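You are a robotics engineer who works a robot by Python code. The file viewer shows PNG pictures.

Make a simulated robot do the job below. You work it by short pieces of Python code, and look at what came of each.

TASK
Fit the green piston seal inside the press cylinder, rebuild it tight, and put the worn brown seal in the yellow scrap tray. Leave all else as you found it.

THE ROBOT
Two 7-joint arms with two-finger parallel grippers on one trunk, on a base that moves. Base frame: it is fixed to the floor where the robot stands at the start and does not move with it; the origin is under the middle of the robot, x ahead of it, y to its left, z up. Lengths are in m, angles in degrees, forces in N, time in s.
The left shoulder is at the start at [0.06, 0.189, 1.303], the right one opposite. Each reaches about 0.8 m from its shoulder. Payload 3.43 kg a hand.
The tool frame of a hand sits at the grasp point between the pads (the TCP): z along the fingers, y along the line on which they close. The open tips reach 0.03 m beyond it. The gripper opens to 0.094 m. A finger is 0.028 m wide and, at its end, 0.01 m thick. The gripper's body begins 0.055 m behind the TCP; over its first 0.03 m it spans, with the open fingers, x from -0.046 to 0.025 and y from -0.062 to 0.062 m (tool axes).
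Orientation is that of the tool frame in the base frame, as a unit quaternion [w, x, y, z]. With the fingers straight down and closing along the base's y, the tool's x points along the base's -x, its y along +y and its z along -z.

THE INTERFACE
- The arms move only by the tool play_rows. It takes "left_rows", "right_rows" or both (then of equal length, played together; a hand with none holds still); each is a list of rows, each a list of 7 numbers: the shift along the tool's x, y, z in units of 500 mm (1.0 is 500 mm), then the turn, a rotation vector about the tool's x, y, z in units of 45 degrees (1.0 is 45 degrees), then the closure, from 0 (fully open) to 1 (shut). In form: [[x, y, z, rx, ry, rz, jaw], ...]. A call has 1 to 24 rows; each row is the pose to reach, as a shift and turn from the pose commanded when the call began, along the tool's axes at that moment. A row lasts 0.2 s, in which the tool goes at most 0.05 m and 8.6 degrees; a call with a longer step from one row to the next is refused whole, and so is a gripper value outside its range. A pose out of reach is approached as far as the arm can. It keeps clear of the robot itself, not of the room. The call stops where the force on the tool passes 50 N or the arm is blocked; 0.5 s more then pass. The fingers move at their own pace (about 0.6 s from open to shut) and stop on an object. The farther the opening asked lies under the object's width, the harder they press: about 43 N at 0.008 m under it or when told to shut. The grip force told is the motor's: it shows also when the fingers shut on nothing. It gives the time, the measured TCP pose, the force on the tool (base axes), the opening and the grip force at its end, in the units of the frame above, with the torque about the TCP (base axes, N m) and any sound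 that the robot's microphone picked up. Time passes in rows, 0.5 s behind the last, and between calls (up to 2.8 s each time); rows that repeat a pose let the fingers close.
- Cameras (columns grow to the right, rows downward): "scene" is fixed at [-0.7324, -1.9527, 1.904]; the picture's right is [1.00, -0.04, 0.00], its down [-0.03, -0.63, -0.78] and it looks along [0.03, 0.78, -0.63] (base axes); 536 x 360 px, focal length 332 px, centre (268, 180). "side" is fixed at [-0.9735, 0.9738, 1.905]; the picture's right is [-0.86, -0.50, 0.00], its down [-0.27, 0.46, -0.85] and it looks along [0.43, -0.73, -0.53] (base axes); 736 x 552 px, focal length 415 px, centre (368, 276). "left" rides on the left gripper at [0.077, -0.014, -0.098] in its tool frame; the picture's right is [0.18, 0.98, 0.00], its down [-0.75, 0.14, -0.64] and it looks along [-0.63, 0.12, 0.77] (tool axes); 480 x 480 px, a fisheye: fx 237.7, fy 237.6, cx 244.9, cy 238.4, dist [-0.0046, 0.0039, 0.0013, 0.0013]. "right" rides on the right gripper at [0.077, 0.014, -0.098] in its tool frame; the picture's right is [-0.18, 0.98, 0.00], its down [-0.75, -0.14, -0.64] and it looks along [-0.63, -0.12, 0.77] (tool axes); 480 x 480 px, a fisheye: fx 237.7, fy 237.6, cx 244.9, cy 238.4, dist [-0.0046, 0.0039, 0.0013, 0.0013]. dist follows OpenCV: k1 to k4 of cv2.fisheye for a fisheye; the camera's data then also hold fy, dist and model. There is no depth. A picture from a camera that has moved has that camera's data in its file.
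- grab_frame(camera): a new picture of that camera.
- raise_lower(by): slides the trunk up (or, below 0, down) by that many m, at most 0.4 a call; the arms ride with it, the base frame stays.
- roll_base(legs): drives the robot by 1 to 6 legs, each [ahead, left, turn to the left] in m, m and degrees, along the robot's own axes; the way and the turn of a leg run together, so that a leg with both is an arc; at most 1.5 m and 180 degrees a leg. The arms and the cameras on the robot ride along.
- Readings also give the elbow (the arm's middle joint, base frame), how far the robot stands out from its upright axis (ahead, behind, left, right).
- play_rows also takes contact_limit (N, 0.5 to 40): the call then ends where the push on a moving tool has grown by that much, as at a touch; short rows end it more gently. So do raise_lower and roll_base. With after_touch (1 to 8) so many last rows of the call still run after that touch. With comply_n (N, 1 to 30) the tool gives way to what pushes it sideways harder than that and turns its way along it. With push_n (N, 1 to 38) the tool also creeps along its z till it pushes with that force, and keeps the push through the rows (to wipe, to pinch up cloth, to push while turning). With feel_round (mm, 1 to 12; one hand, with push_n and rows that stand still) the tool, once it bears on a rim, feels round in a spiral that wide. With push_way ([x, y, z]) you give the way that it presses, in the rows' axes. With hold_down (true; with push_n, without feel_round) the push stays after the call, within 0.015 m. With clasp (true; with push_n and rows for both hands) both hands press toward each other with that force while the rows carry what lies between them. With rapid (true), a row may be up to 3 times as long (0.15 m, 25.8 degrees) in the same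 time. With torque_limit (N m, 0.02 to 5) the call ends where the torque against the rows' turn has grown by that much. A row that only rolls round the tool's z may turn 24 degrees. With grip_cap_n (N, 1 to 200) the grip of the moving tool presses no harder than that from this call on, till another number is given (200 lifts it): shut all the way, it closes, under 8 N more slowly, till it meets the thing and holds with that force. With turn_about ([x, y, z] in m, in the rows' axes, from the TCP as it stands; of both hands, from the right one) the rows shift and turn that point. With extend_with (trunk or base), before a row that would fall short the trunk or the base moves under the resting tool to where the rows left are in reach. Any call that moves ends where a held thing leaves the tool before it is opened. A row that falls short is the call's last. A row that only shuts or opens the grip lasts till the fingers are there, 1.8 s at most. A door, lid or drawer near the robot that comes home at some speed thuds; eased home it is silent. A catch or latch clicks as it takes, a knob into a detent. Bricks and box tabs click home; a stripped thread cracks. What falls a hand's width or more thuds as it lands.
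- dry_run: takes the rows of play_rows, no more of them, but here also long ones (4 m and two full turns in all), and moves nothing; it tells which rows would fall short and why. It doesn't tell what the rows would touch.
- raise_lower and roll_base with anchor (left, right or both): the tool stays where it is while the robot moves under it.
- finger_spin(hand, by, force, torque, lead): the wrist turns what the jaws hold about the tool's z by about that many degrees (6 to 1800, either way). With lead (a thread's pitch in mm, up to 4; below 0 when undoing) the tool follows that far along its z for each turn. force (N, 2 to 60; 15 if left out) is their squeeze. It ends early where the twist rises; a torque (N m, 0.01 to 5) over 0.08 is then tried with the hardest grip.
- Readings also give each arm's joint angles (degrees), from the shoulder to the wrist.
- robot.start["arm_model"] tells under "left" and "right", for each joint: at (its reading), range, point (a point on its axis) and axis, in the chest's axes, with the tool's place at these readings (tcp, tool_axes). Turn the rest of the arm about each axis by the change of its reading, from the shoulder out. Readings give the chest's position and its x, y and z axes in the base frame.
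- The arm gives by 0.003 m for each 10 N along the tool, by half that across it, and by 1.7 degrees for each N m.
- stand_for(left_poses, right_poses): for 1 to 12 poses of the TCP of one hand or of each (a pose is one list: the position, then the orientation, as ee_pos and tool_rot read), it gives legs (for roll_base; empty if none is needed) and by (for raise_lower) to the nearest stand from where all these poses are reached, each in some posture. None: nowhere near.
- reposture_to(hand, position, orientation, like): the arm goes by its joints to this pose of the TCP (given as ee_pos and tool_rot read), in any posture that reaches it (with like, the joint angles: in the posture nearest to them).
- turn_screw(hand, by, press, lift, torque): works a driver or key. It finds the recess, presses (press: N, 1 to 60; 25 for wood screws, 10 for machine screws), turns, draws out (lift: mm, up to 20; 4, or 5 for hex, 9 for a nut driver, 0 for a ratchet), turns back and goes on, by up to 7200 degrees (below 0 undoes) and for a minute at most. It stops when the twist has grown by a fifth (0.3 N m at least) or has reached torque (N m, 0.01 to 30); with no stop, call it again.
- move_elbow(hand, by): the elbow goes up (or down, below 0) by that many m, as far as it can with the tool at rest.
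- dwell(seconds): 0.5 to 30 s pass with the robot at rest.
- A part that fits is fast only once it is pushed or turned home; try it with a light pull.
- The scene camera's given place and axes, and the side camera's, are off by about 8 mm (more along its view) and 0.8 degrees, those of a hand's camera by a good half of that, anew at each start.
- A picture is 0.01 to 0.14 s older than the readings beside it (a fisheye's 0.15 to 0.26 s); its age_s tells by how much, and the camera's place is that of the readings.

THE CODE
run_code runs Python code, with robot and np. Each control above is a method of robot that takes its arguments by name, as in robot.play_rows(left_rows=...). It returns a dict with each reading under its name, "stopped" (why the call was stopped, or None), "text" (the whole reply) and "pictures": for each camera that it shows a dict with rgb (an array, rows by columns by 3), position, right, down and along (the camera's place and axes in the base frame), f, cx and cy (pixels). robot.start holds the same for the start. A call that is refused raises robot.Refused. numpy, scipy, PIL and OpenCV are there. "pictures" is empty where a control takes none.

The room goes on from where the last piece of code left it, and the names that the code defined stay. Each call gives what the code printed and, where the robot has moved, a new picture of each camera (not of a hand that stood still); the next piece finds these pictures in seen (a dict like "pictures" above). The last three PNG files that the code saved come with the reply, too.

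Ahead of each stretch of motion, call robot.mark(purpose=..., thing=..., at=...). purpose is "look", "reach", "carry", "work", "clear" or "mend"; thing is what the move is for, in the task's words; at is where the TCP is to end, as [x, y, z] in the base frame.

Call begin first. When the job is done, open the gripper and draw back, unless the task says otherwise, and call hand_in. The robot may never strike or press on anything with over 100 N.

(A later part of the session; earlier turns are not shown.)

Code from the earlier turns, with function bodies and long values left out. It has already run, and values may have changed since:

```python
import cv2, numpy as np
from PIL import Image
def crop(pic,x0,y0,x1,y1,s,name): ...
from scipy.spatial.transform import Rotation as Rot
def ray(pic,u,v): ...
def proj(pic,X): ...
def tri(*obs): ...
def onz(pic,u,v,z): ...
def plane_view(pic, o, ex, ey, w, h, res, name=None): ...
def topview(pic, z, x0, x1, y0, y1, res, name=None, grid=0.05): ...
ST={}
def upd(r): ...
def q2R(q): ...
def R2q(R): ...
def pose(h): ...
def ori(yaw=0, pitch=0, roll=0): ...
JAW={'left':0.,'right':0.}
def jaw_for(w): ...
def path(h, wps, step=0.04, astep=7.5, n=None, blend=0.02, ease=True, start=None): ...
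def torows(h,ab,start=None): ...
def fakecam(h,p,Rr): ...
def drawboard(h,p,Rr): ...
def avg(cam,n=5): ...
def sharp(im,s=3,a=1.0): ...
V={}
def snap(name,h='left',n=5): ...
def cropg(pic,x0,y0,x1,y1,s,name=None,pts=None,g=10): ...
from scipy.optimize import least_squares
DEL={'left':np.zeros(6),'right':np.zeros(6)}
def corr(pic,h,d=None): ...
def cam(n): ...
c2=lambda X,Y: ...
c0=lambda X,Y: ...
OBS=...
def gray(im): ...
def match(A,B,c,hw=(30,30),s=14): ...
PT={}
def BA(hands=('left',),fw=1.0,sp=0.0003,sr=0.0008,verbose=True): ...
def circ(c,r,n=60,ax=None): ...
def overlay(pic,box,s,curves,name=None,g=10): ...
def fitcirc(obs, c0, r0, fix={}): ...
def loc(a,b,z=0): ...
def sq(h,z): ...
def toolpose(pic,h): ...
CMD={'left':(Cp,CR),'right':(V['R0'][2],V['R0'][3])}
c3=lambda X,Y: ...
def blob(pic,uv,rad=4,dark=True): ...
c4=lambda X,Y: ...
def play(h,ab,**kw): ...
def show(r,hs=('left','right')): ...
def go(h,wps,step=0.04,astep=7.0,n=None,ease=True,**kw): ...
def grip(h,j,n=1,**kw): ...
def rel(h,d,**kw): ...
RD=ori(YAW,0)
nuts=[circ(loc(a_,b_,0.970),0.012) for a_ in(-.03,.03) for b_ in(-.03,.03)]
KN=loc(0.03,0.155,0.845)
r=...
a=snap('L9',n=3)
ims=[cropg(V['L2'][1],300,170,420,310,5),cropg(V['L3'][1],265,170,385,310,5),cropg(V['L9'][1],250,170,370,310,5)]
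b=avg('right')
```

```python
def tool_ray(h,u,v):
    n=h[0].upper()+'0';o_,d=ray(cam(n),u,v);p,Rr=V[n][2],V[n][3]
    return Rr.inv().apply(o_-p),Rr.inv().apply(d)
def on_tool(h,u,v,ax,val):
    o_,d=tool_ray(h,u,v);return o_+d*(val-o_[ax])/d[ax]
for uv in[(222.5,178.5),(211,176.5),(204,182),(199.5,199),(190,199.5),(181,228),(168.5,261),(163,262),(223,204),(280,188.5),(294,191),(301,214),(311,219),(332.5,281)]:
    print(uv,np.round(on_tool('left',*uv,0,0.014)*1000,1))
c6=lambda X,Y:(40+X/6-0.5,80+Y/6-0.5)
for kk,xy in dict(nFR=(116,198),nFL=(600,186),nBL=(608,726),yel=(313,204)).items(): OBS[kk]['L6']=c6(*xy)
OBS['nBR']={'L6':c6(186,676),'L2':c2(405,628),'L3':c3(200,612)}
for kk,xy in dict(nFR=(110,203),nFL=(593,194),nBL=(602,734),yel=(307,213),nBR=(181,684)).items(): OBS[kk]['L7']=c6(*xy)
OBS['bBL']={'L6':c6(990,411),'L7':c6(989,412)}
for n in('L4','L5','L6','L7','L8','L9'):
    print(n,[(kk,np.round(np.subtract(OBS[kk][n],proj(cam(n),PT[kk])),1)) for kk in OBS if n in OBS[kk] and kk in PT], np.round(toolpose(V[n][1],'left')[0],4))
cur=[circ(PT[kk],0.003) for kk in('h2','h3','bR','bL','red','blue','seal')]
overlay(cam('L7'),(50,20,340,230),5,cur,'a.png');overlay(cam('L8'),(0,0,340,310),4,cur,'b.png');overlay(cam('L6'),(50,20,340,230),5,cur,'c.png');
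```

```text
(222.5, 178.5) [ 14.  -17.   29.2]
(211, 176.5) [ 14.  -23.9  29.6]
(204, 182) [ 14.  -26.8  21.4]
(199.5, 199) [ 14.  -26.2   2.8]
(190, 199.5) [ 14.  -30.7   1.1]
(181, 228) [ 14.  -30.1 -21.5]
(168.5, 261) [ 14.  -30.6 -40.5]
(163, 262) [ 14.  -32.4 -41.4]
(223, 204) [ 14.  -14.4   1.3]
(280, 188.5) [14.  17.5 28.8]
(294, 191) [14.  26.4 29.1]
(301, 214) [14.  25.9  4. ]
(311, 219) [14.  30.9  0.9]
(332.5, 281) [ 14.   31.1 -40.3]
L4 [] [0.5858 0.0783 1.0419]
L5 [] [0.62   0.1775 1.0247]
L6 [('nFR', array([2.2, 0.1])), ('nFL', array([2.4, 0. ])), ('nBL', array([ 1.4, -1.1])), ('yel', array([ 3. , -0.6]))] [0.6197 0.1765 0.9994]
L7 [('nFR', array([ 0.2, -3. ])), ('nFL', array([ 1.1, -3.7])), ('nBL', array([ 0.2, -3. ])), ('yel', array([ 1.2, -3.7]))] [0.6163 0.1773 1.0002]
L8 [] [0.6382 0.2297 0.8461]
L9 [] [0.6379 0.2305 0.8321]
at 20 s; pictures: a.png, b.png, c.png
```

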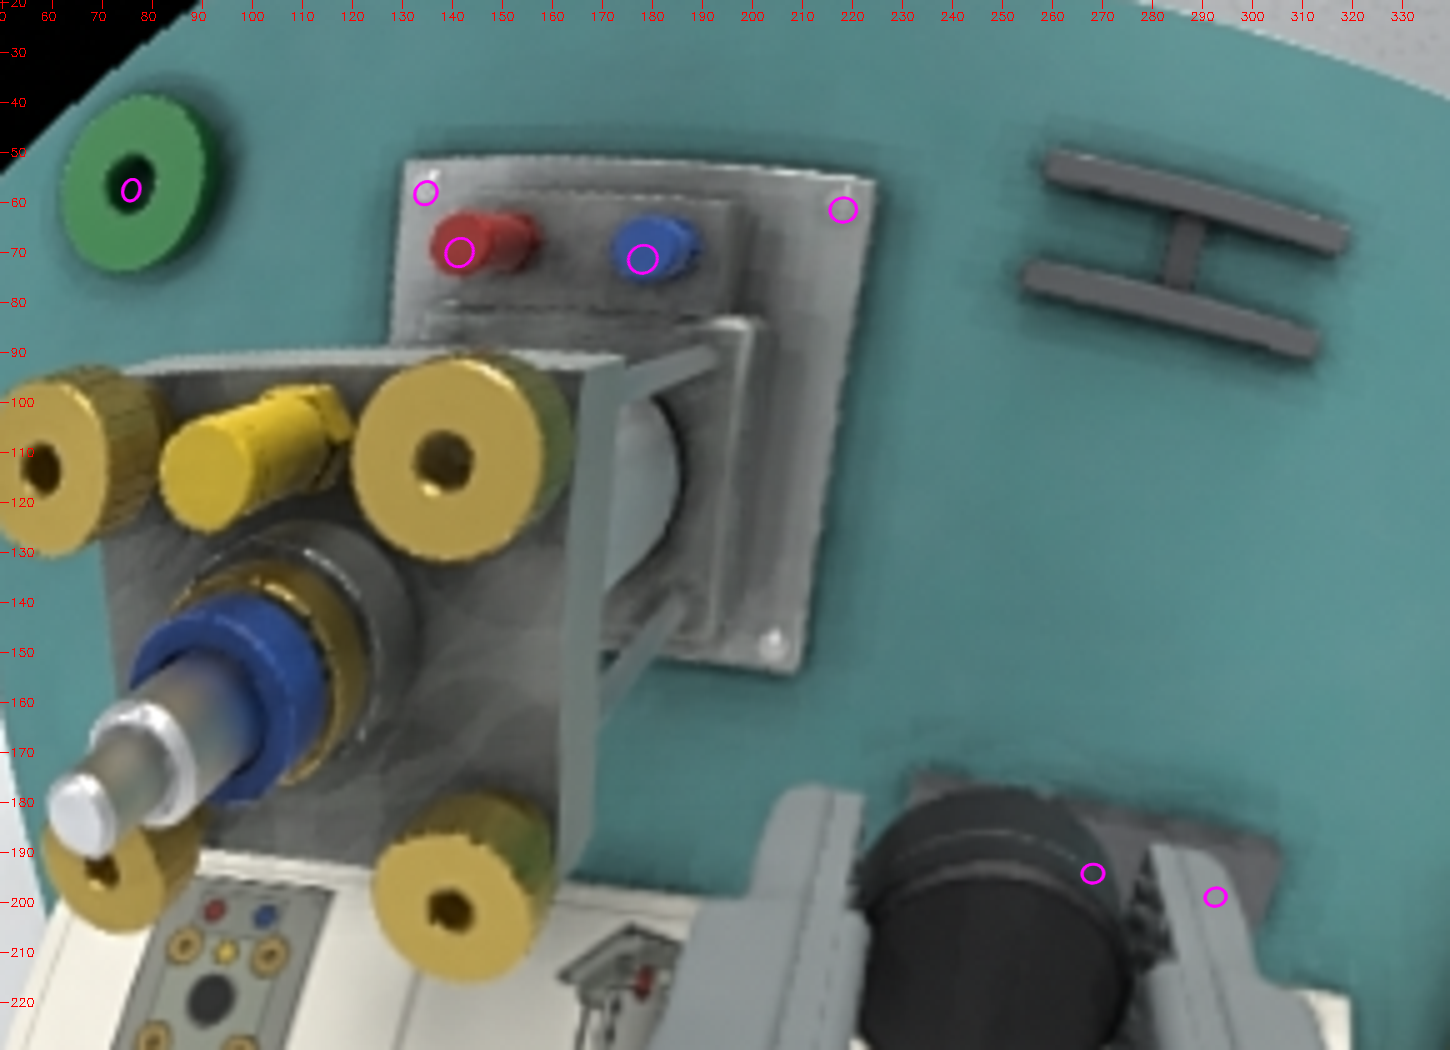

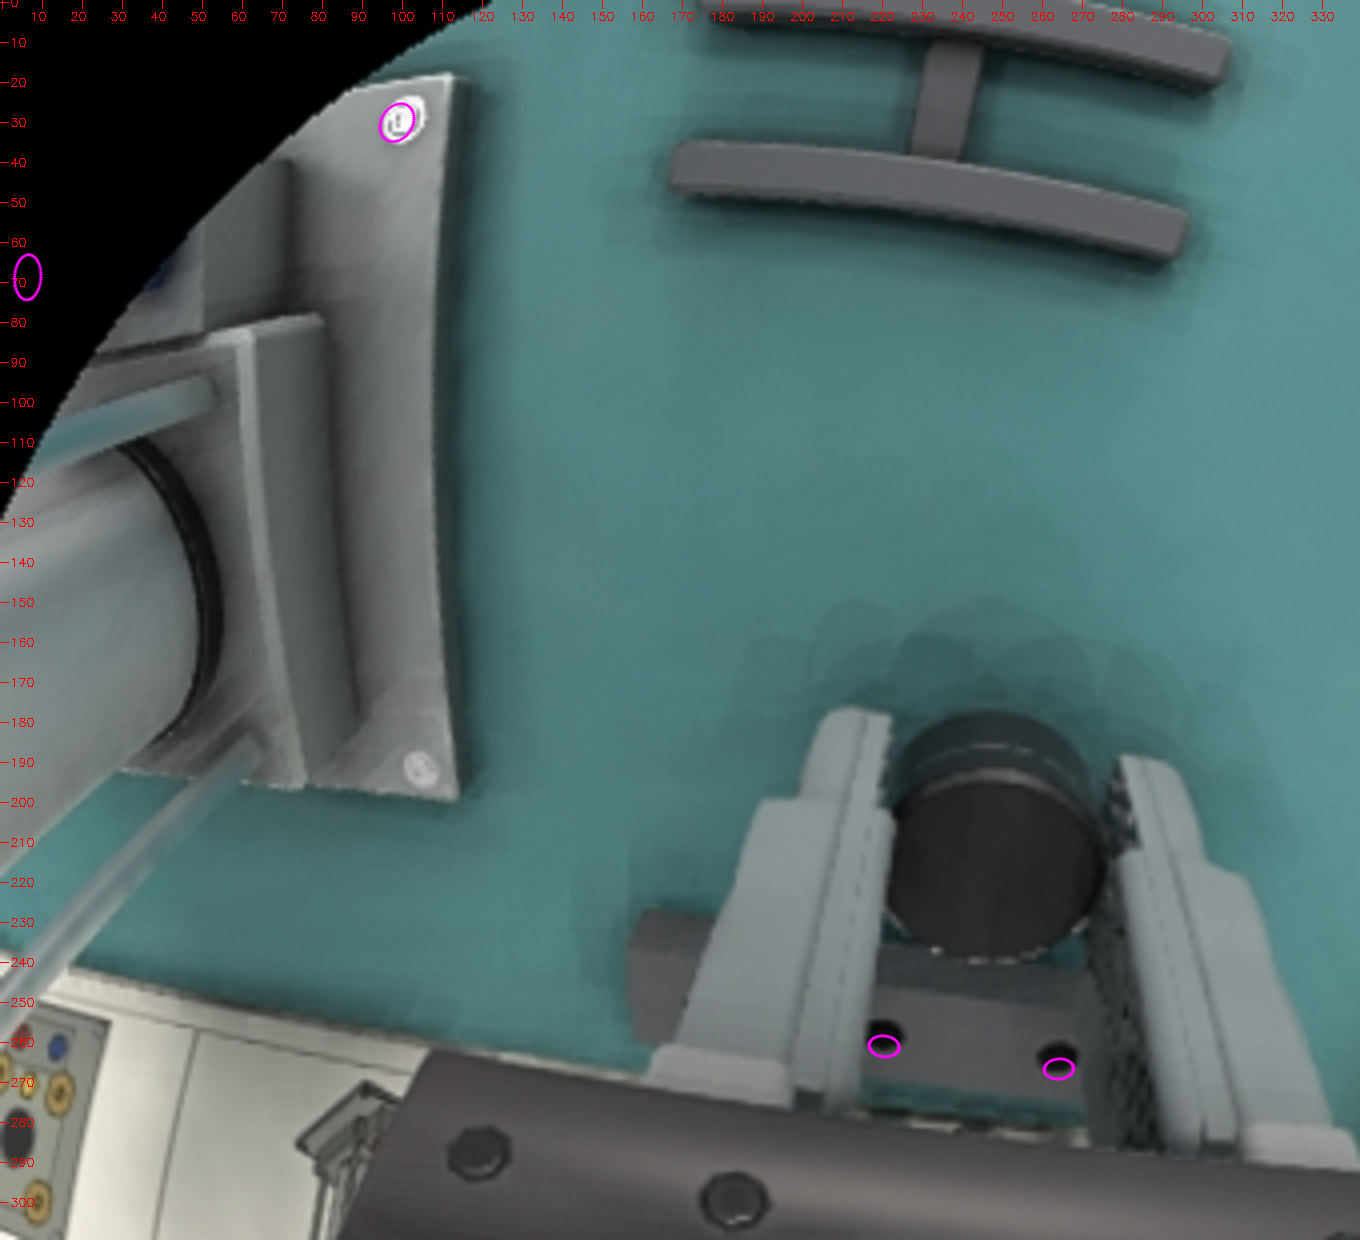

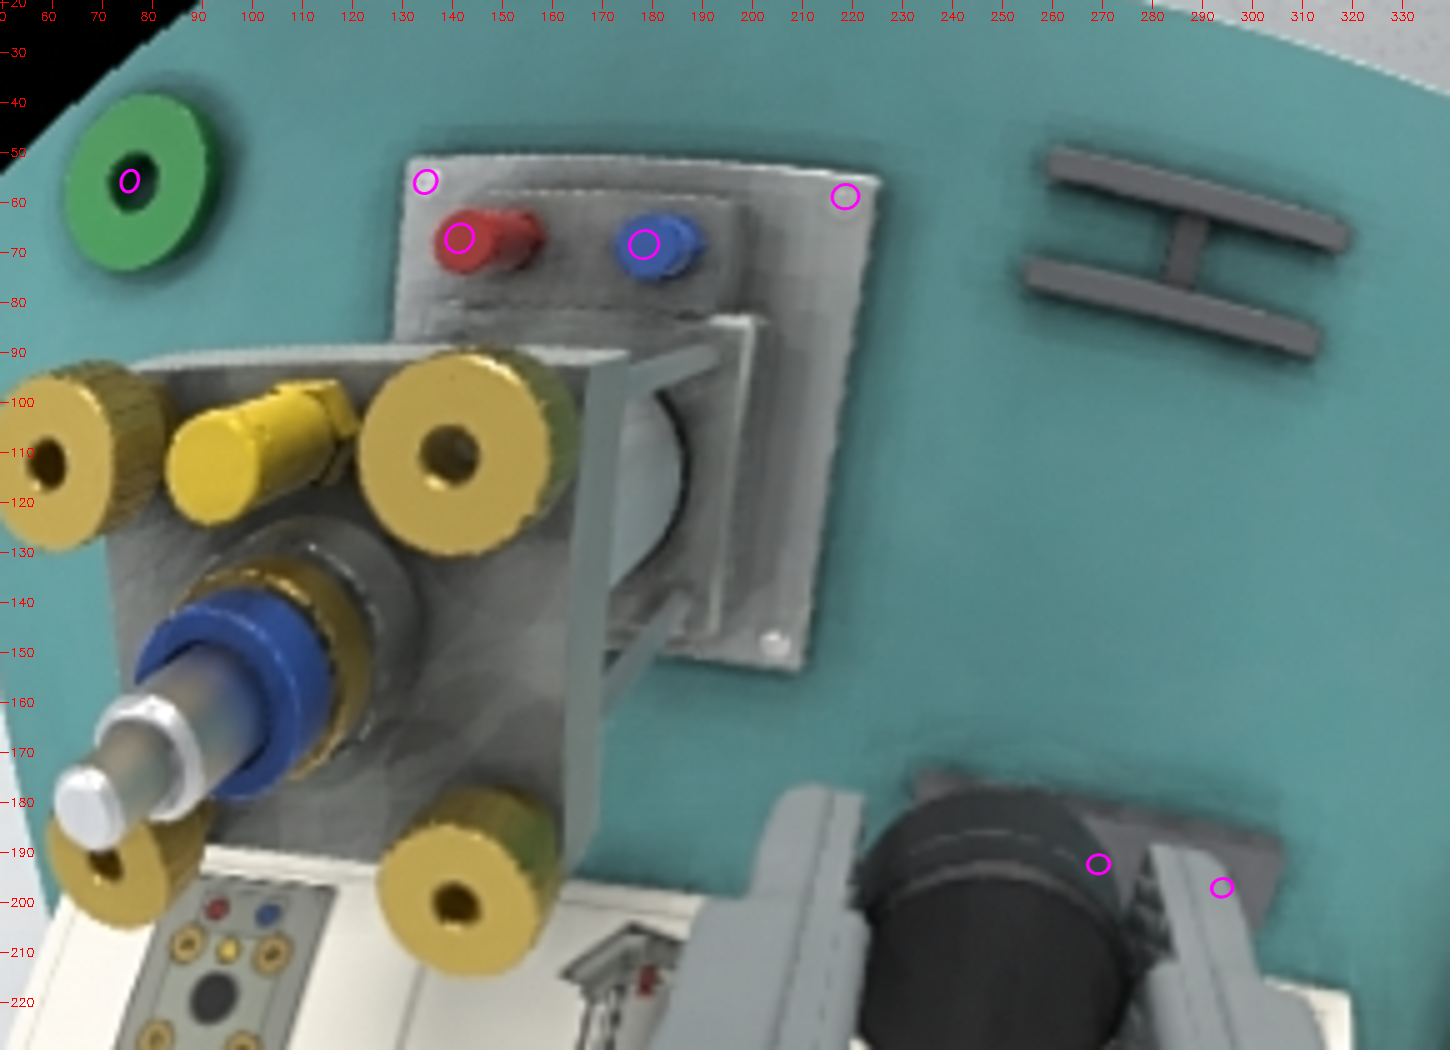

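```python
c7=lambda X,Y:(50+X/5-0.5,20+Y/5-0.5)
for kk,xy in dict(seal=(131,184),red=(460,246),blue=(644,250),bR=(428,184),bL=(845,199)).items(): OBS[kk]['L7']=c7(*xy)
for kk,xy in dict(seal=(134,182),red=(464,244),blue=(648,248),bR=(431,182),bL=(848,197)).items(): OBS[kk]['L6']=c7(*xy)
c8=lambda X,Y:(X/4-0.5,Y/4-0.5)
OBS['bL']['L8']=c8(404,120);OBS['bBL']['L8']=c8(421,769)
OBS['h2']['L8']=blob(V['L8'][1],c8(884,1035),6);OBS['h3']['L8']=blob(V['L8'][1],c8(1057,1058),6)
for kk,g in dict(nFR=(213.8,132.5),nFL=(295,147)).items(): OBS[kk]['L4']=g
OBS['h2']['L4']=blob(V['L4'][1],(323.5,201.5));OBS['h1']={'L4':blob(V['L4'][1],(303.5,197)),'L2':blob(V['L2'][1],c2(850,642))}
for kk in('seal','h3'): pass
OBS['h3']['L4']=blob(V['L4'][1],proj(cam('L4'),PT['h3']))
OBS['seal']['L4']=blob(V['L4'][1],proj(cam('L4'),PT['seal']),8)
OBS['rodtop']={'L6':c6(165,610),'L7':c6(157,618)}
del OBS['rodtop']
s=BA(sp=0.0008,sr=0.0025)
N4=np.array([PT[k_] for k_ in('nFR','nFL','nBL','nBR')]);print(N4.mean(0),[round(float(np.linalg.norm(N4[i]-N4[i-1])),4) for i in range(4)])
def pnp(n,obs=None,sp=0.001,sr=0.003,pts=None):
    h,pic=V[n][0],V[n][1]
    obs=obs or {k_:OBS[k_][n] for k_ in OBS if n in OBS[k_] and k_ in PT}
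    X=np.array([(pts or PT)[k_] for k_ in obs]);U=np.array(list(obs.values()))
    f=lambda e:np.r_[((proj(corr(pic,h,DEL[h]+e),X)-U)/0.4).ravel(),e/np.r_[[sp]*3,[sr]*3]]
    s=least_squares(f,np.zeros(6),x_scale=0.001,loss='soft_l1');EV[n]=s.x
    return s
EV={}
def cam(n): return corr(V[n][1],V[n][0],DEL[V[n][0]]+EV.get(n,0))
def truepose(n):
    h=V[n][0]; c=cam(n); c0_=corr(V[n][1],h); p,Rr=toolpose(V[n][1],h)
    M=lambda c:np.stack([c['right'],c['down'],c['along']],1)
    dR=Rot.from_matrix(M(c)@M(c0_).T); return c['position']+dR.apply(p-c0_['position']),dR*Rr
for n in('L0','L1','L2','L3','L4','L6','L7','L8'):
    pnp(n); p,Rr=truepose(n); print(n,np.round(p,4),np.round((p-toolpose(V[n][1],'left')[0])*1000,1),np.round(np.degrees(EV[n][3:]),2))
```

```text
left [0.62 0.01 2.25] [ 0.19 -0.48 -0.17] sd [0.66 0.7  0.99 3.97 3.43 3.13]
rms 0.51410720636846
nFR [0.5542 0.053  0.9686]
nFL [0.5616 0.1128 0.9684]
nBL [0.6213 0.1055 0.9691]
yel [0.5591 0.0828 0.9727]
bR [0.5136 0.0362 0.8029]
bL [0.5255 0.1383 0.8024]
red [0.5327 0.0676 0.8559]
blue [0.5373 0.1029 0.8447]
seal [ 0.4946 -0.053   0.8038]
h2 [0.698  0.2122 0.8067]
h3 [0.7025 0.2481 0.8066]
nBR [0.6138 0.0458 0.9694]
bBL [0.6401 0.1229 0.802 ]
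h1 [0.6964 0.1777 0.8016]
[0.58772526 0.07927824 0.96886937] [0.0601, 0.0603, 0.0601, 0.0602]
L0 [0.4868 0.2975 1.044 ] [-1.7  1.8 -0.5] [ 0.25  0.14 -0.08]
L1 [0.7651 0.1245 1.0497] [-0.6 -0.3 -0.2] [ 0.07 -0.02 -0.  ]
L2 [0.5858 0.0785 1.0733] [ 1.1  0.2 -1. ] [-0.04 -0.04 -0.12]
L3 [0.5878 0.079  1.0266] [-0.6 -1.  -0.2] [-0.06 -0.06  0.05]
L4 [0.587  0.0787 1.0411] [ 1.2  0.4 -0.8] [-0.14  0.02  0.03]
L6 [0.6189 0.1762 1.0007] [-0.8 -0.2  1.3] [ 0.07  0.   -0.02]
L7 [0.618  0.1769 1.0003] [ 1.6 -0.4  0. ] [-0.03 -0.05  0.07]
L8 [0.6382 0.2299 0.8466] [-0.   0.1  0.5] [-0.02 -0.01  0.01]
at 20 s; pictures: none, as the robot has not moved
```

```python
CY=N4.mean(0)[:2]; YAW=float(np.degrees(np.arctan2(*((N4[2]-N4[1])+(N4[3]-N4[0]))[1::-1]))); print(CY,YAW); RD=ori(YAW,0)
fx={'x':CY[0],'y':CY[1]}
c=cam('L6')
def fc(name,pts,z,r,fix=fx): print(name,np.round(fitcirc([(c,[c6(*p_) for p_ in pts])],[*CY,z],r,fix)[0],4))
fc('rod tip',[(125,600),(140,570),(165,560),(195,585),(205,625),(180,660),(140,640)],1.003,0.0045)
fc('shoulder',[(175,520),(200,485),(240,473),(285,505),(303,560),(295,605),(265,625)],0.99,0.007)
fc('ring top',[(222,440),(250,392),(300,374),(370,405),(412,480),(405,560),(370,595)],0.975,0.012)
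fc('ring bot',[(345,346),(400,365),(440,410),(457,470),(445,525)],0.965,0.012)
fc('flange top',[(300,335),(350,326),(400,340),(440,385),(465,450),(460,520)],0.964,0.015)
fc('flange bot',[(390,311),(440,330),(485,380),(506,450),(495,510)],0.958,0.015)
fc('boss top',[(400,290),(440,298),(490,345),(518,410),(520,470),(497,525)],0.958,0.017)
fc('boss bot',[(440,258),(500,278),(545,325),(568,390),(562,440)],0.949,0.017)
cur=[circ(loc(0,0,z),r) for z,r in[(1.003,0.0045),(0.9905,0.0075),(0.9735,0.012),(0.9645,0.012),(0.9635,0.0145),(0.9575,0.0145),(0.9565,0.017),(0.9485,0.017)]]+[sq(0.038,0.948),sq(0.038,0.930)]+[circ(loc(.03,.03,z),r) for z,r in[(0.969,0.012),(0.956,0.012),(0.948,0.008)]]+[circ([*PT['yel'][:2],z],0.007) for z in(0.9727,0.953,0.948)]
overlay(c,(40,80,200,220),7,cur,'a.png');overlay(cam('L0'),(15,175,105,275),9,cur,'b.png');
```

```text
[0.58772526 0.07927824] -6.945069473163379
rod tip [0.5877 0.0793 1.0037 0.0049]
shoulder [0.5877 0.0793 0.9912 0.008 ]
ring top [0.5877 0.0793 0.9769 0.0128]
ring bot [0.5877 0.0793 0.9688 0.0133]
flange top [0.5877 0.0793 0.9684 0.0149]
flange bot [0.5877 0.0793 0.9637 0.0165]
boss top [0.5877 0.0793 0.96   0.0171]
boss bot [0.5877 0.0793 0.947  0.0168]
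at 20 s; pictures: a.png, b.png
```

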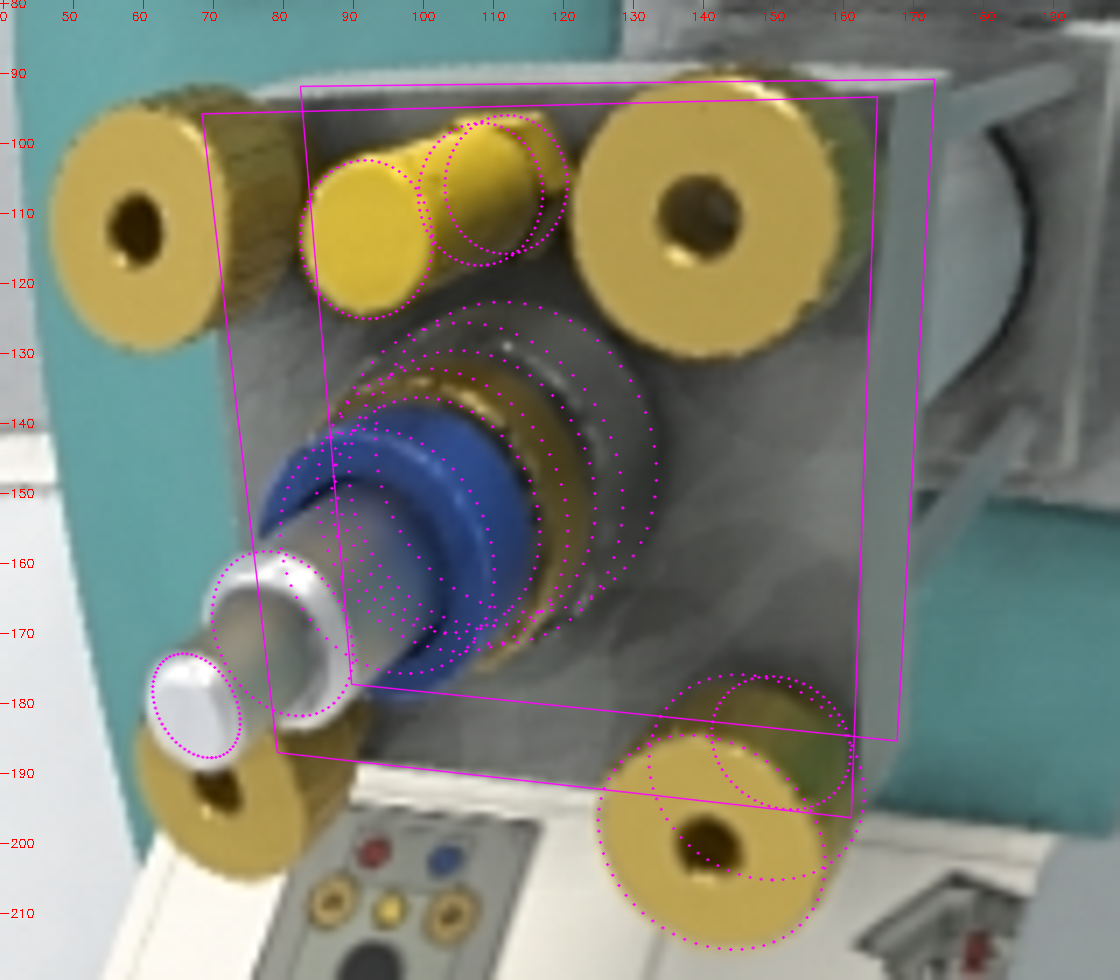

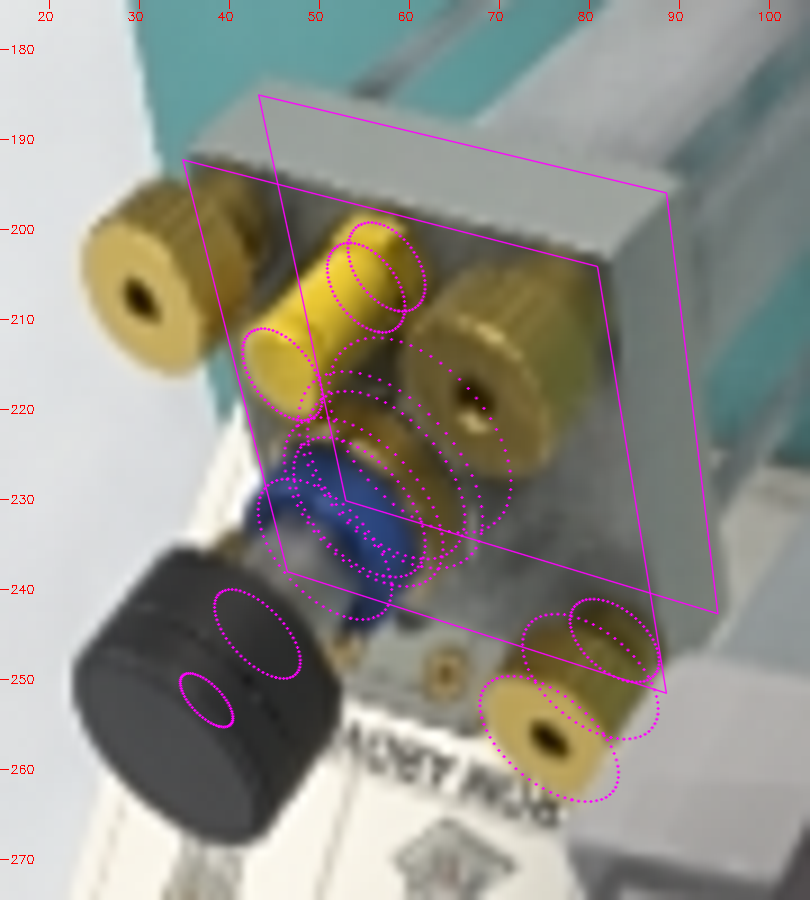

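```python
def play(h,ab,**kw):
    r=None
    for i in range(0,len(ab),24):
        part=ab[i:i+24];c0_=CMD[h]
        r=upd(robot.play_rows(**{h+'_rows':torows(h,part,CMD[h])},**kw)); JAW[h]=part[-1][2]; CMD[h]=(part[-1][0],part[-1][1])
        if any(k_ in kw for k_ in('comply_n','feel_round')): CMD[h]=pose(h)
        elif 'push_n' in kw:
            z=CMD[h][1].apply([0,0,1]); CMD[h]=(CMD[h][0]+z*((pose(h)[0]-CMD[h][0])@z),CMD[h][1])
        elif r['stopped']:
            if "row's line" in r['text']:
                m,mR=pose(h);best=None;pp=[(c0_[0],c0_[1])]+[(q[0],q[1]) for q in part]
                for (a_,Ra),(b_,Rb) in zip(pp[:-1],pp[1:]):
                    for t in np.linspace(0,1,21):
                        x=a_+t*(b_-a_);Rx=Ra*Rot.from_rotvec(t*(Ra.inv()*Rb).as_rotvec());d=np.linalg.norm(x-m)+0.1*(Rx.inv()*mR).magnitude()
                        if best is None or d<best[0]: best=(d,x,Rx)
                CMD[h]=(best[1],best[2])
            else: CMD[h]=pose(h)
        if r['stopped']: break
    return r
tp,tR=truepose('L8')
CMD['left']=(np.array([tp[0],tp[1],0.8322]),tR)
PARK={'knob':(CMD['left'][0].copy(),CMD['left'][1])}
robot.mark(purpose='clear',thing='black knob of the press cylinder',at=list(CMD['left'][0]+[0,0,0.05]))
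r=grip('left',jaw_for(0.046))
robot.mark(purpose='reach',thing='blue ring of the press cylinder',at=list(loc(0,0,0.999)))
p0=CMD['left'][0]
r=go('left',[(p0+[0,0,0.06],RD),(loc(0.025,0.14,0.98),),(loc(0.01,0.08,1.045),),(loc(0,0.02,1.055),),(loc(0,0,1.04),RD,jaw_for(0.042))],step=0.04)
a=snap('L10',n=3)
def model(): return [circ(loc(0,0,z),r) for z,r in[(1.004,0.005),(0.991,0.008),(0.977,0.013),(0.967,0.015),(0.959,0.017)]]+[sq(0.039,0.947)]+[circ(loc(a_,b_,0.969),0.012) for a_ in(-.03,.03) for b_ in(-.03,.03)]+[circ(PT['yel'],0.007)]
overlay(cam('L10'),(170,100,330,260),6,model(),'a.png');
```

```text
left pos [0.6361 0.2311 0.8312] z [ 0.004  0.002 -1.   ] yaw -7.3 F [-0.4, -0.8, -1.3] T [0.01, -0.01, 0.02] w 0.0461 ff 0.1 q [5.3, 79.8, 16.0, 66.2, -0.5, 17.7, -12.1]
  t 20.6 | 
left pos [0.5868 0.0794 1.0412] z [-0.002 -0.002 -1.   ] yaw -6.8 F [0.0, -1.0, 0.4] T [0.0, -0.04, -0.02] w 0.0422 ff 0.0 q [-16.2, 39.1, 20.1, 97.8, 0.4, 23.1, 9.0]
  t 23.3 |
at 23 s; pictures: scene, left, side, a.png
```

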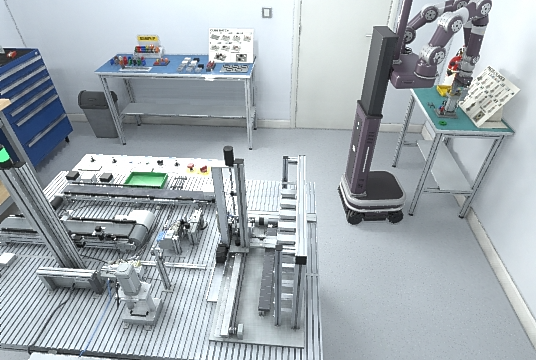

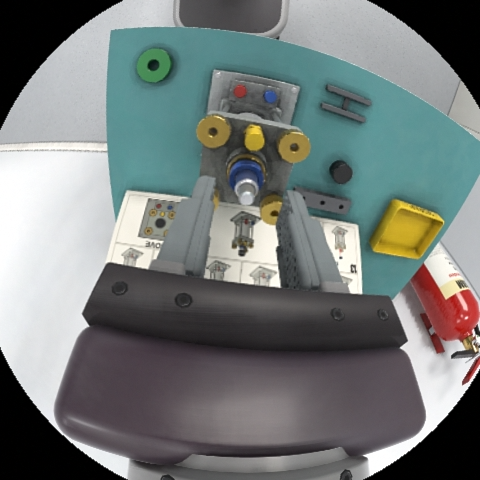

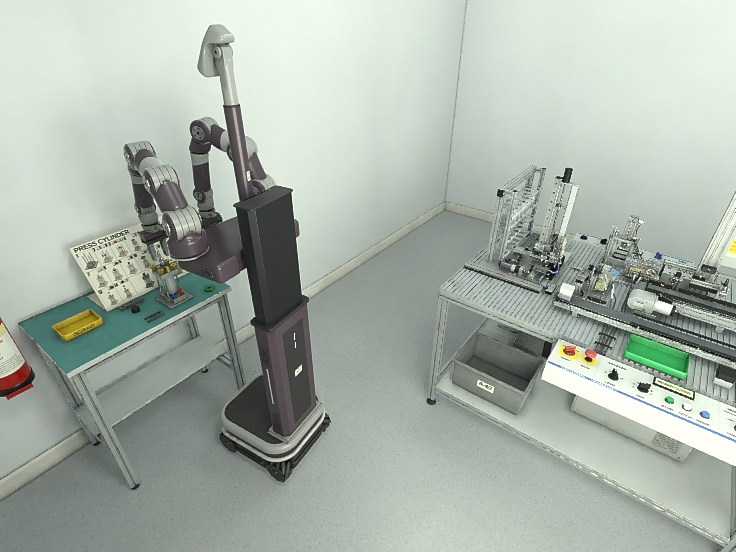

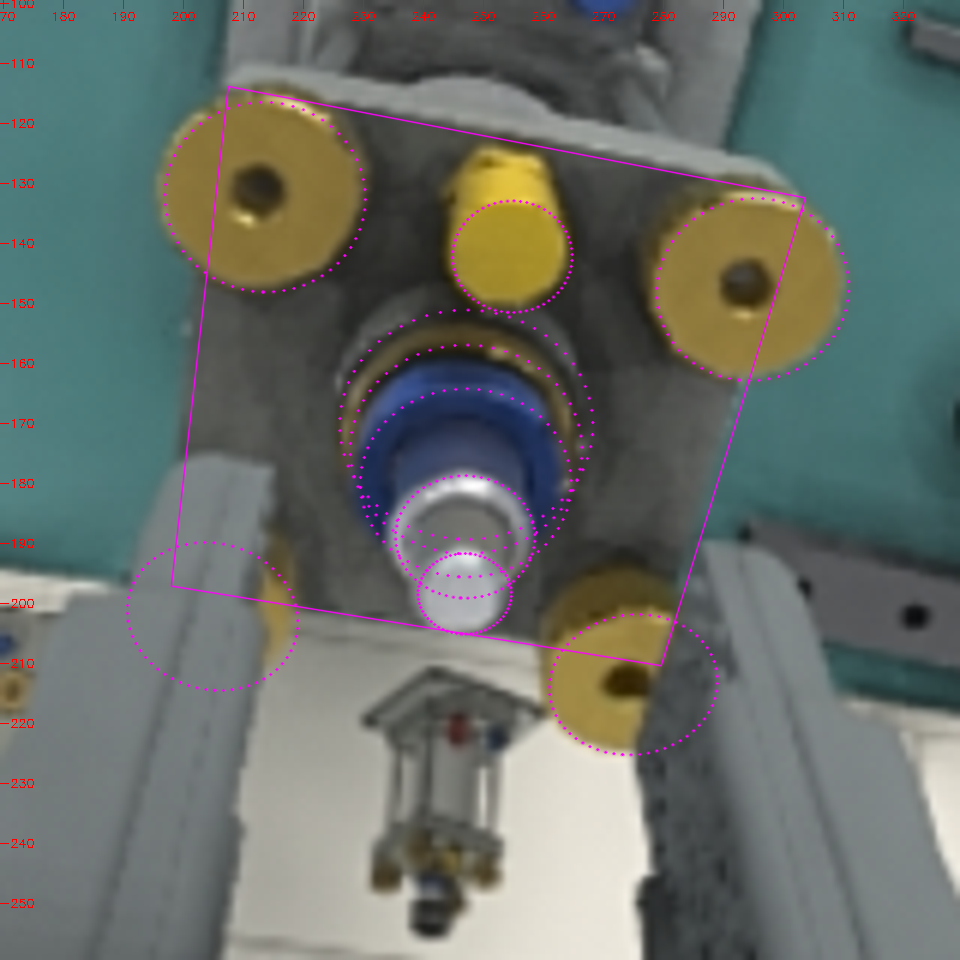

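```python
RAD={'nFR':0.003,'nFL':0.003,'nBL':0.003,'nBR':0.003,'h1':0.003,'h2':0.003,'h3':0.003,'seal':0.008}
def autoloc(n,keys,save=True,verbose=True):
    EV.pop(n,None);ob={}
    for it in range(2):
        c=cam(n)
        for k_ in keys:
            g=proj(c,PT[k_]);rr=RAD[k_]*238/np.linalg.norm(PT[k_]-c['position'])
            ob[k_]=blob(V[n][1],g,int(round(rr*1.3+1.5)))
        s=pnp(n,ob)
    if save:
        for k_ in keys: OBS[k_][n]=ob[k_]
    p,Rr=truepose(n);h=V[n][0]
    if verbose: print(n,'true',np.round(p,4),'minus CMD mm',np.round((p-CMD[h][0])*1000,1),'rot',np.round((Rr*CMD[h][1].inv()).as_rotvec(degrees=True),2),'res',np.round(np.abs(s.fun[:-6]).max()*0.4,2))
    return p,Rr
p,Rr=autoloc('L10',['nFR','nFL','h2','h3','seal'])
CMD['left']=(p,Rr)
r=go('left',[(loc(0,0,0.9995),RD)],step=0.015)
a=snap('L11',n=3); autoloc('L11',['nFR','nFL','h2','h3','seal'])
overlay(cam('L11'),(170,100,330,260),6,model(),'a.png');
```

```text
L10 true [0.5878 0.0799 1.0403] minus CMD mm [0.  0.7 0.3] rot [-0.21  0.2   0.24] res 0.21
left pos [0.5883 0.079  0.9993] z [ 0.     0.006 -1.   ] yaw -6.9 F [-0.1, -0.2, 0.1] T [0.03, 0.02, 0.02] w 0.0422 ff 0.1 q [-16.6, 45.0, 21.8, 94.3, -1.3, 18.9, 11.0]
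  t 24.5 | 
L11 true [0.5877 0.0785 1.0023] minus CMD mm [-0.  -0.7  2.8] rot [0.23 0.14 0.21] res 0.41
at 24 s; pictures: scene, left, side, a.png
```

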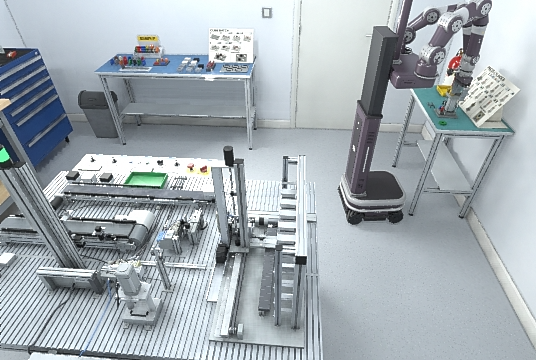

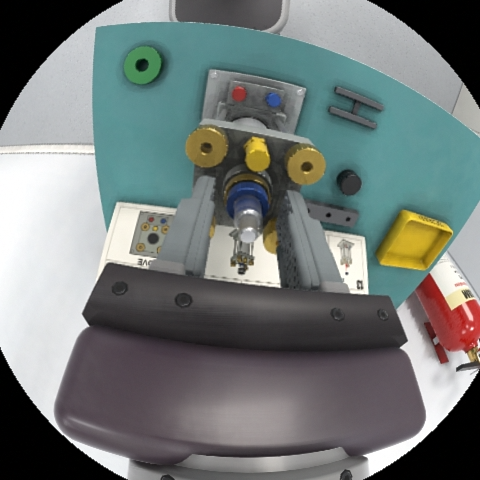

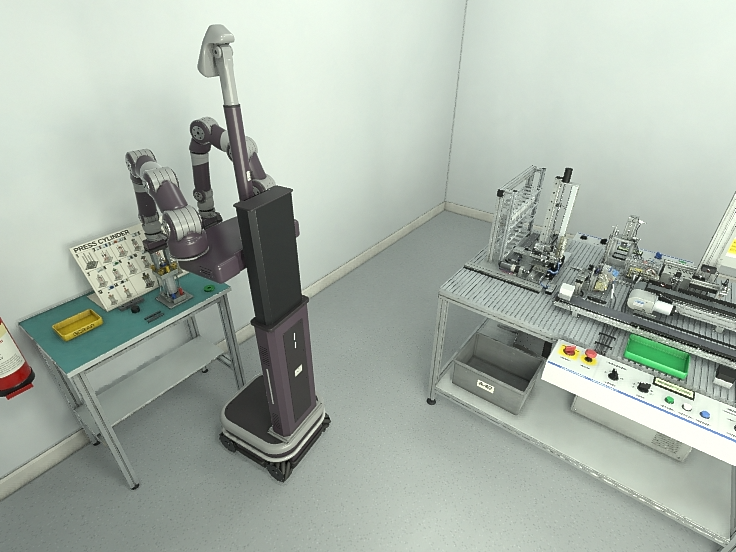

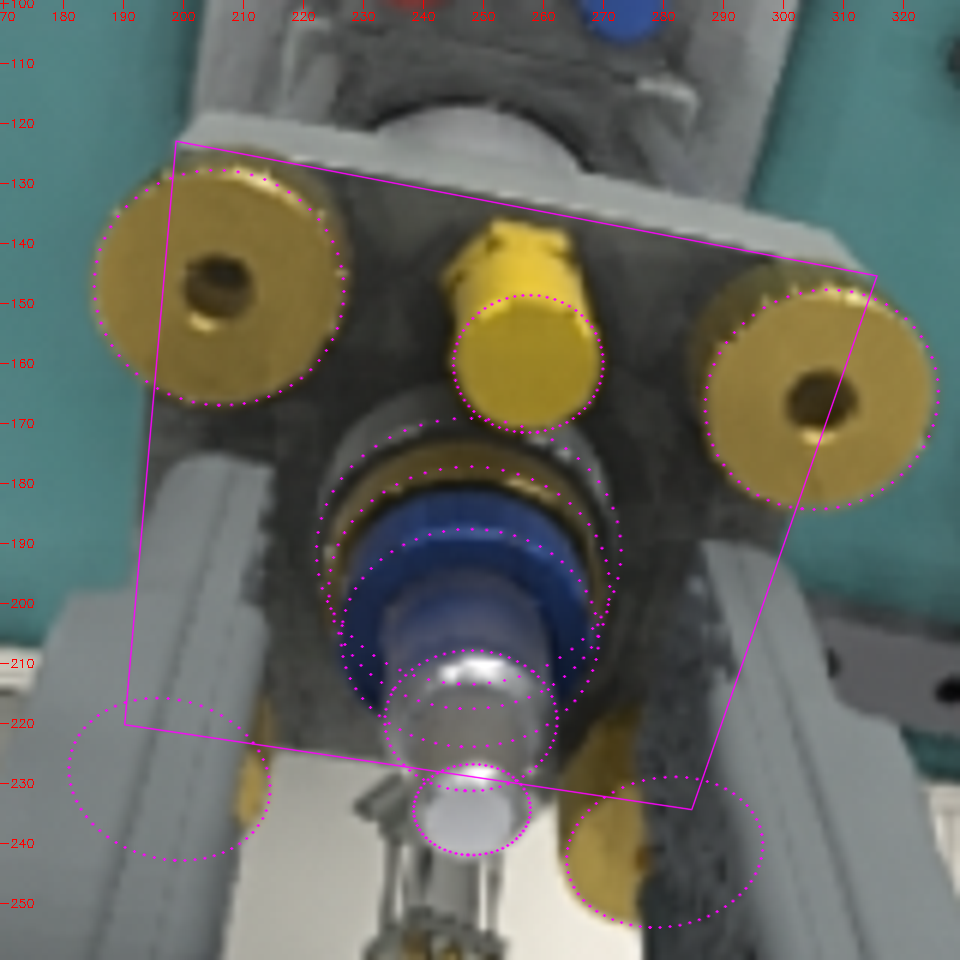

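```python
print(toolpose(V['L11'][1],'left')[0])
r=play('left',[(CMD['left'][0]+[0,0.0003,-0.0015],RD,1.0)]*3,grip_cap_n=20); show(r,('left',))
GR={'ring':CMD['left'][0].copy()}
robot.mark(purpose='work',thing='blue ring of the press cylinder',at=list(loc(0,0,1.045)))
r=rel('left',[0,0,0.016],n=4,ease=False,contact_limit=15)
a=snap('L12',n=3);cropg(a,170,100,330,260,6,'a.png');
```

```text
[0.58919745 0.07909897 0.99849979]
left pos [0.5874 0.0797 0.9984] z [ 0.     0.008 -1.   ] yaw -7.0 F [0.1, -0.1, -0.4] T [-0.05, 0.02, 0.04] w 0.0291 ff 20.6 q [-16.5, 45.1, 21.8, 94.1, -1.3, 18.9, 10.6]
  t 25.9 | 
left pos [0.5877 0.0781 1.0147] z [ 0.     0.008 -1.   ] yaw -7.0 F [0.2, 1.0, -0.4] T [0.03, -0.03, 0.02] w 0.0287 ff 18.2 q [-16.6, 42.8, 21.3, 95.4, -1.2, 20.4, 10.6]
  t 27.2 |
at 27 s; pictures: scene, left, side, a.png
```

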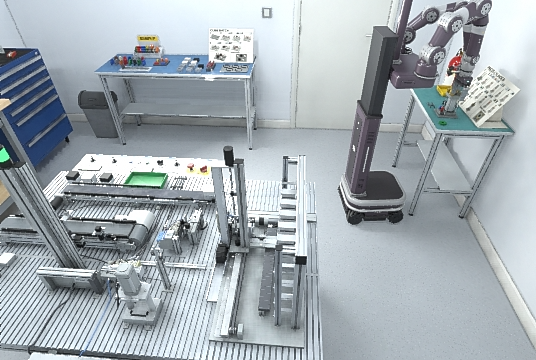

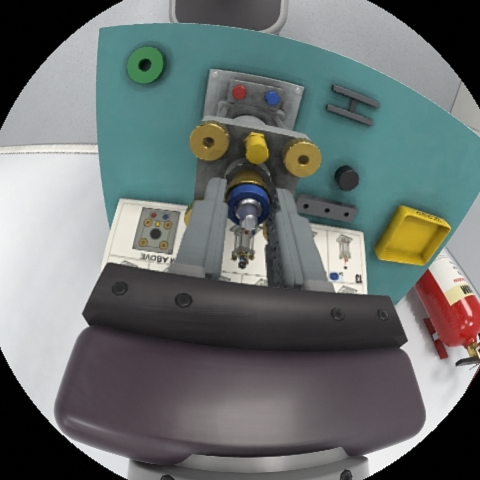

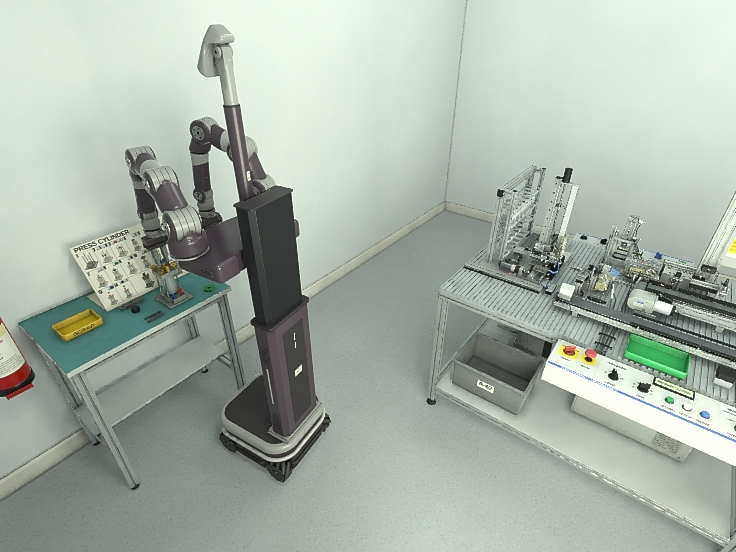

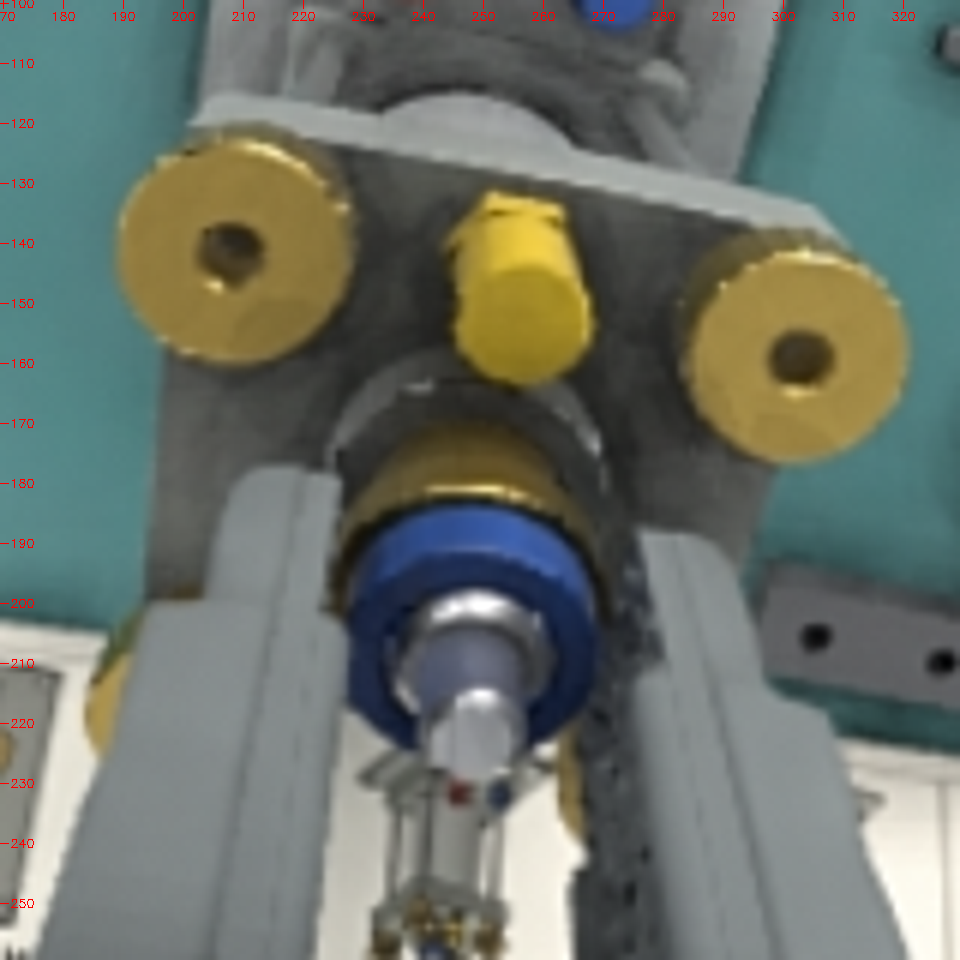

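```python
robot.mark(purpose='mend',thing='brass bush with the blue ring',at=list(GR['ring']-[0,0,0.0055]))
r=go('left',[(GR['ring']+[0,0,0.0005],)],n=3,ease=False)
p0=CMD['left'][0]
r=play('left',[(p0,RD,jaw_for(0.036))]*2+[(p0-[0,0,0.003],RD,jaw_for(0.036)),(p0-[0,0,0.0055],RD,jaw_for(0.036))]);show(r,('left',))
r=grip('left',1.0,n=2)
GR['bush']=CMD['left'][0].copy()
a=snap('L13',n=3);autoloc('L13',['nFR','nFL','seal']);cropg(a,170,100,330,260,6,'a.png');
```

```text
left pos [0.588  0.0786 0.9986] z [ 0.     0.008 -1.   ] yaw -7.0 F [-0.6, 1.7, 1.2] T [0.0, 0.01, 0.01] w 0.0287 ff 18.5 q [-16.6, 45.1, 21.9, 94.0, -1.3, 19.0, 10.8]
  t 28.1 | 
left pos [0.588  0.0791 0.9937] z [ 0.     0.008 -1.   ] yaw -7.0 F [-0.2, 0.7, 0.8] T [0.01, 0.01, 0.0] w 0.0365 ff 0.0 q [-16.6, 46.0, 22.1, 93.4, -1.3, 18.5, 10.7]
  t 29.6 | 
left pos [0.5878 0.0794 0.9937] z [ 0.006  0.008 -1.   ] yaw -7.0 F [0.3, -0.5, -0.1] T [0.01, -0.02, 0.01] w 0.0284 ff 16.2 q [-16.6, 45.8, 22.3, 93.6, -1.7, 18.0, 11.0]
  t 30.6 | 
L13 true [0.588  0.0788 0.9926] minus CMD mm [ 0.3 -0.8 -0.4] rot [ 0.29 -0.15 -0.11] res 0.66
at 31 s; pictures: scene, left, side, a.png
```

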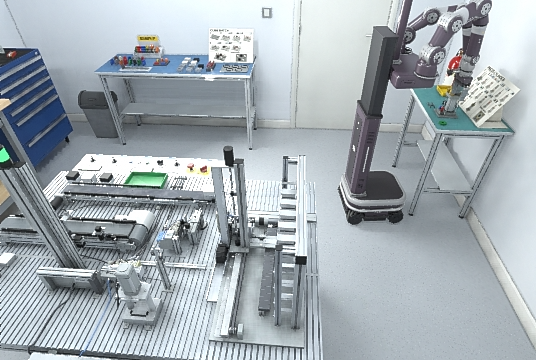

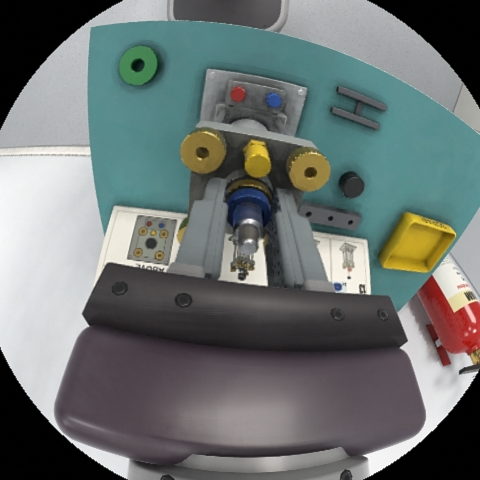

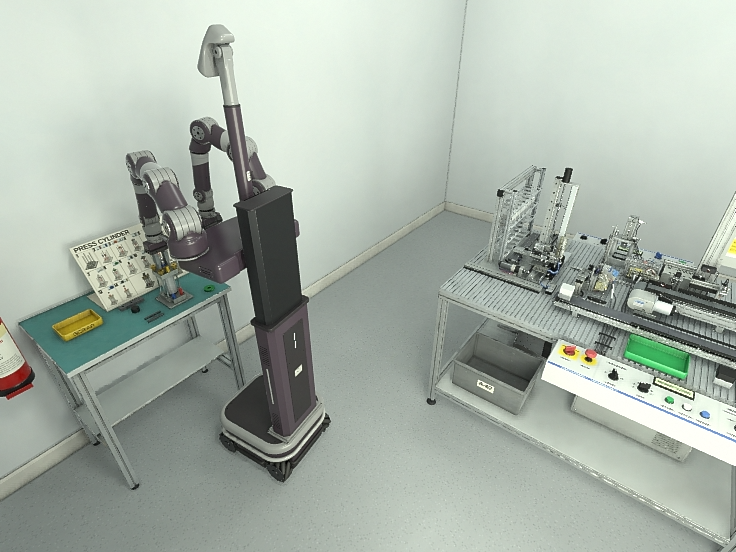

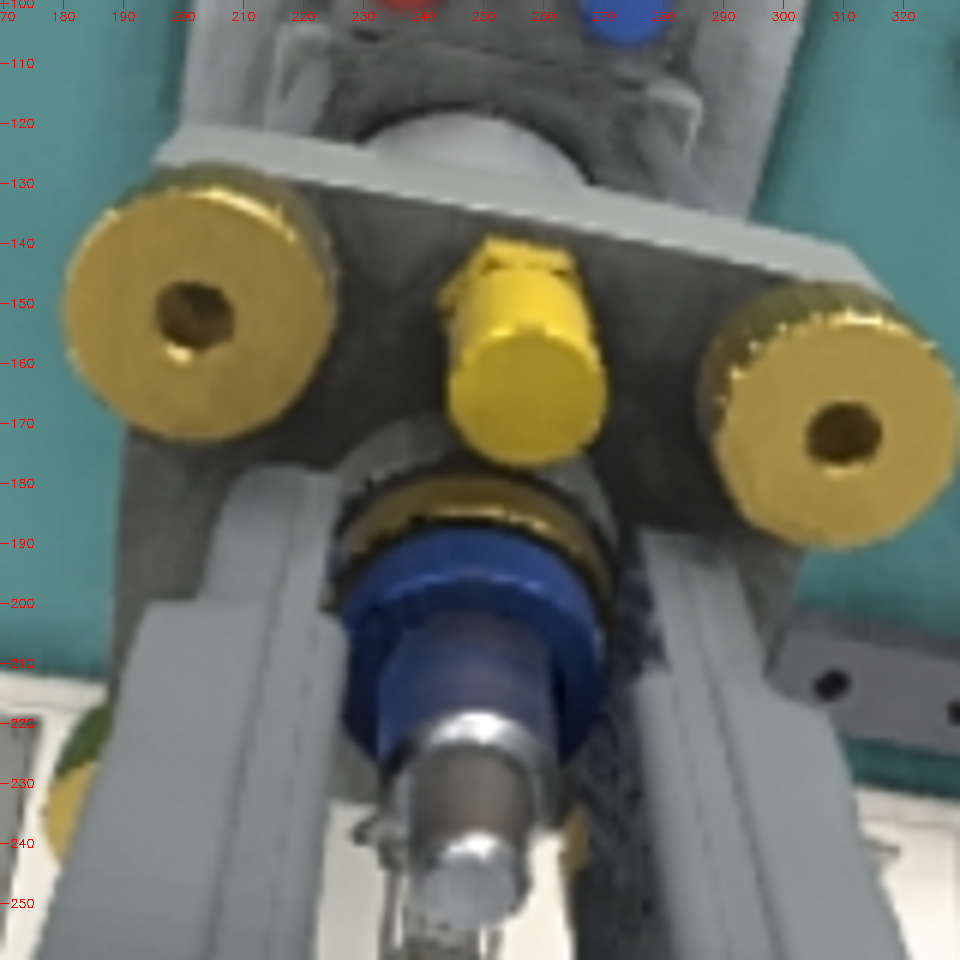

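```python
robot.mark(purpose='carry',thing='brass bush with the blue ring',at=list(loc(0.03,0.215,0.86)))
r=rel('left',[0,0,0.095],step=0.015)
b=snap('R2','right',n=3);a=snap('L14',n=3)
cropg(b,380,190,480,330,7,'a.png');cropg(a,170,100,330,260,6,'b.png');
```

```text
left pos [0.5874 0.0797 1.0882] z [ 0.004  0.008 -1.   ] yaw -7.0 F [0.4, -0.3, 0.6] T [0.02, -0.01, -0.01] w 0.0284 ff 21.4 q [-16.6, 32.5, 18.5, 100.1, -1.0, 28.7, 10.3]
  t 32.6 |
at 33 s; pictures: scene, left, side, a.png, b.png
```

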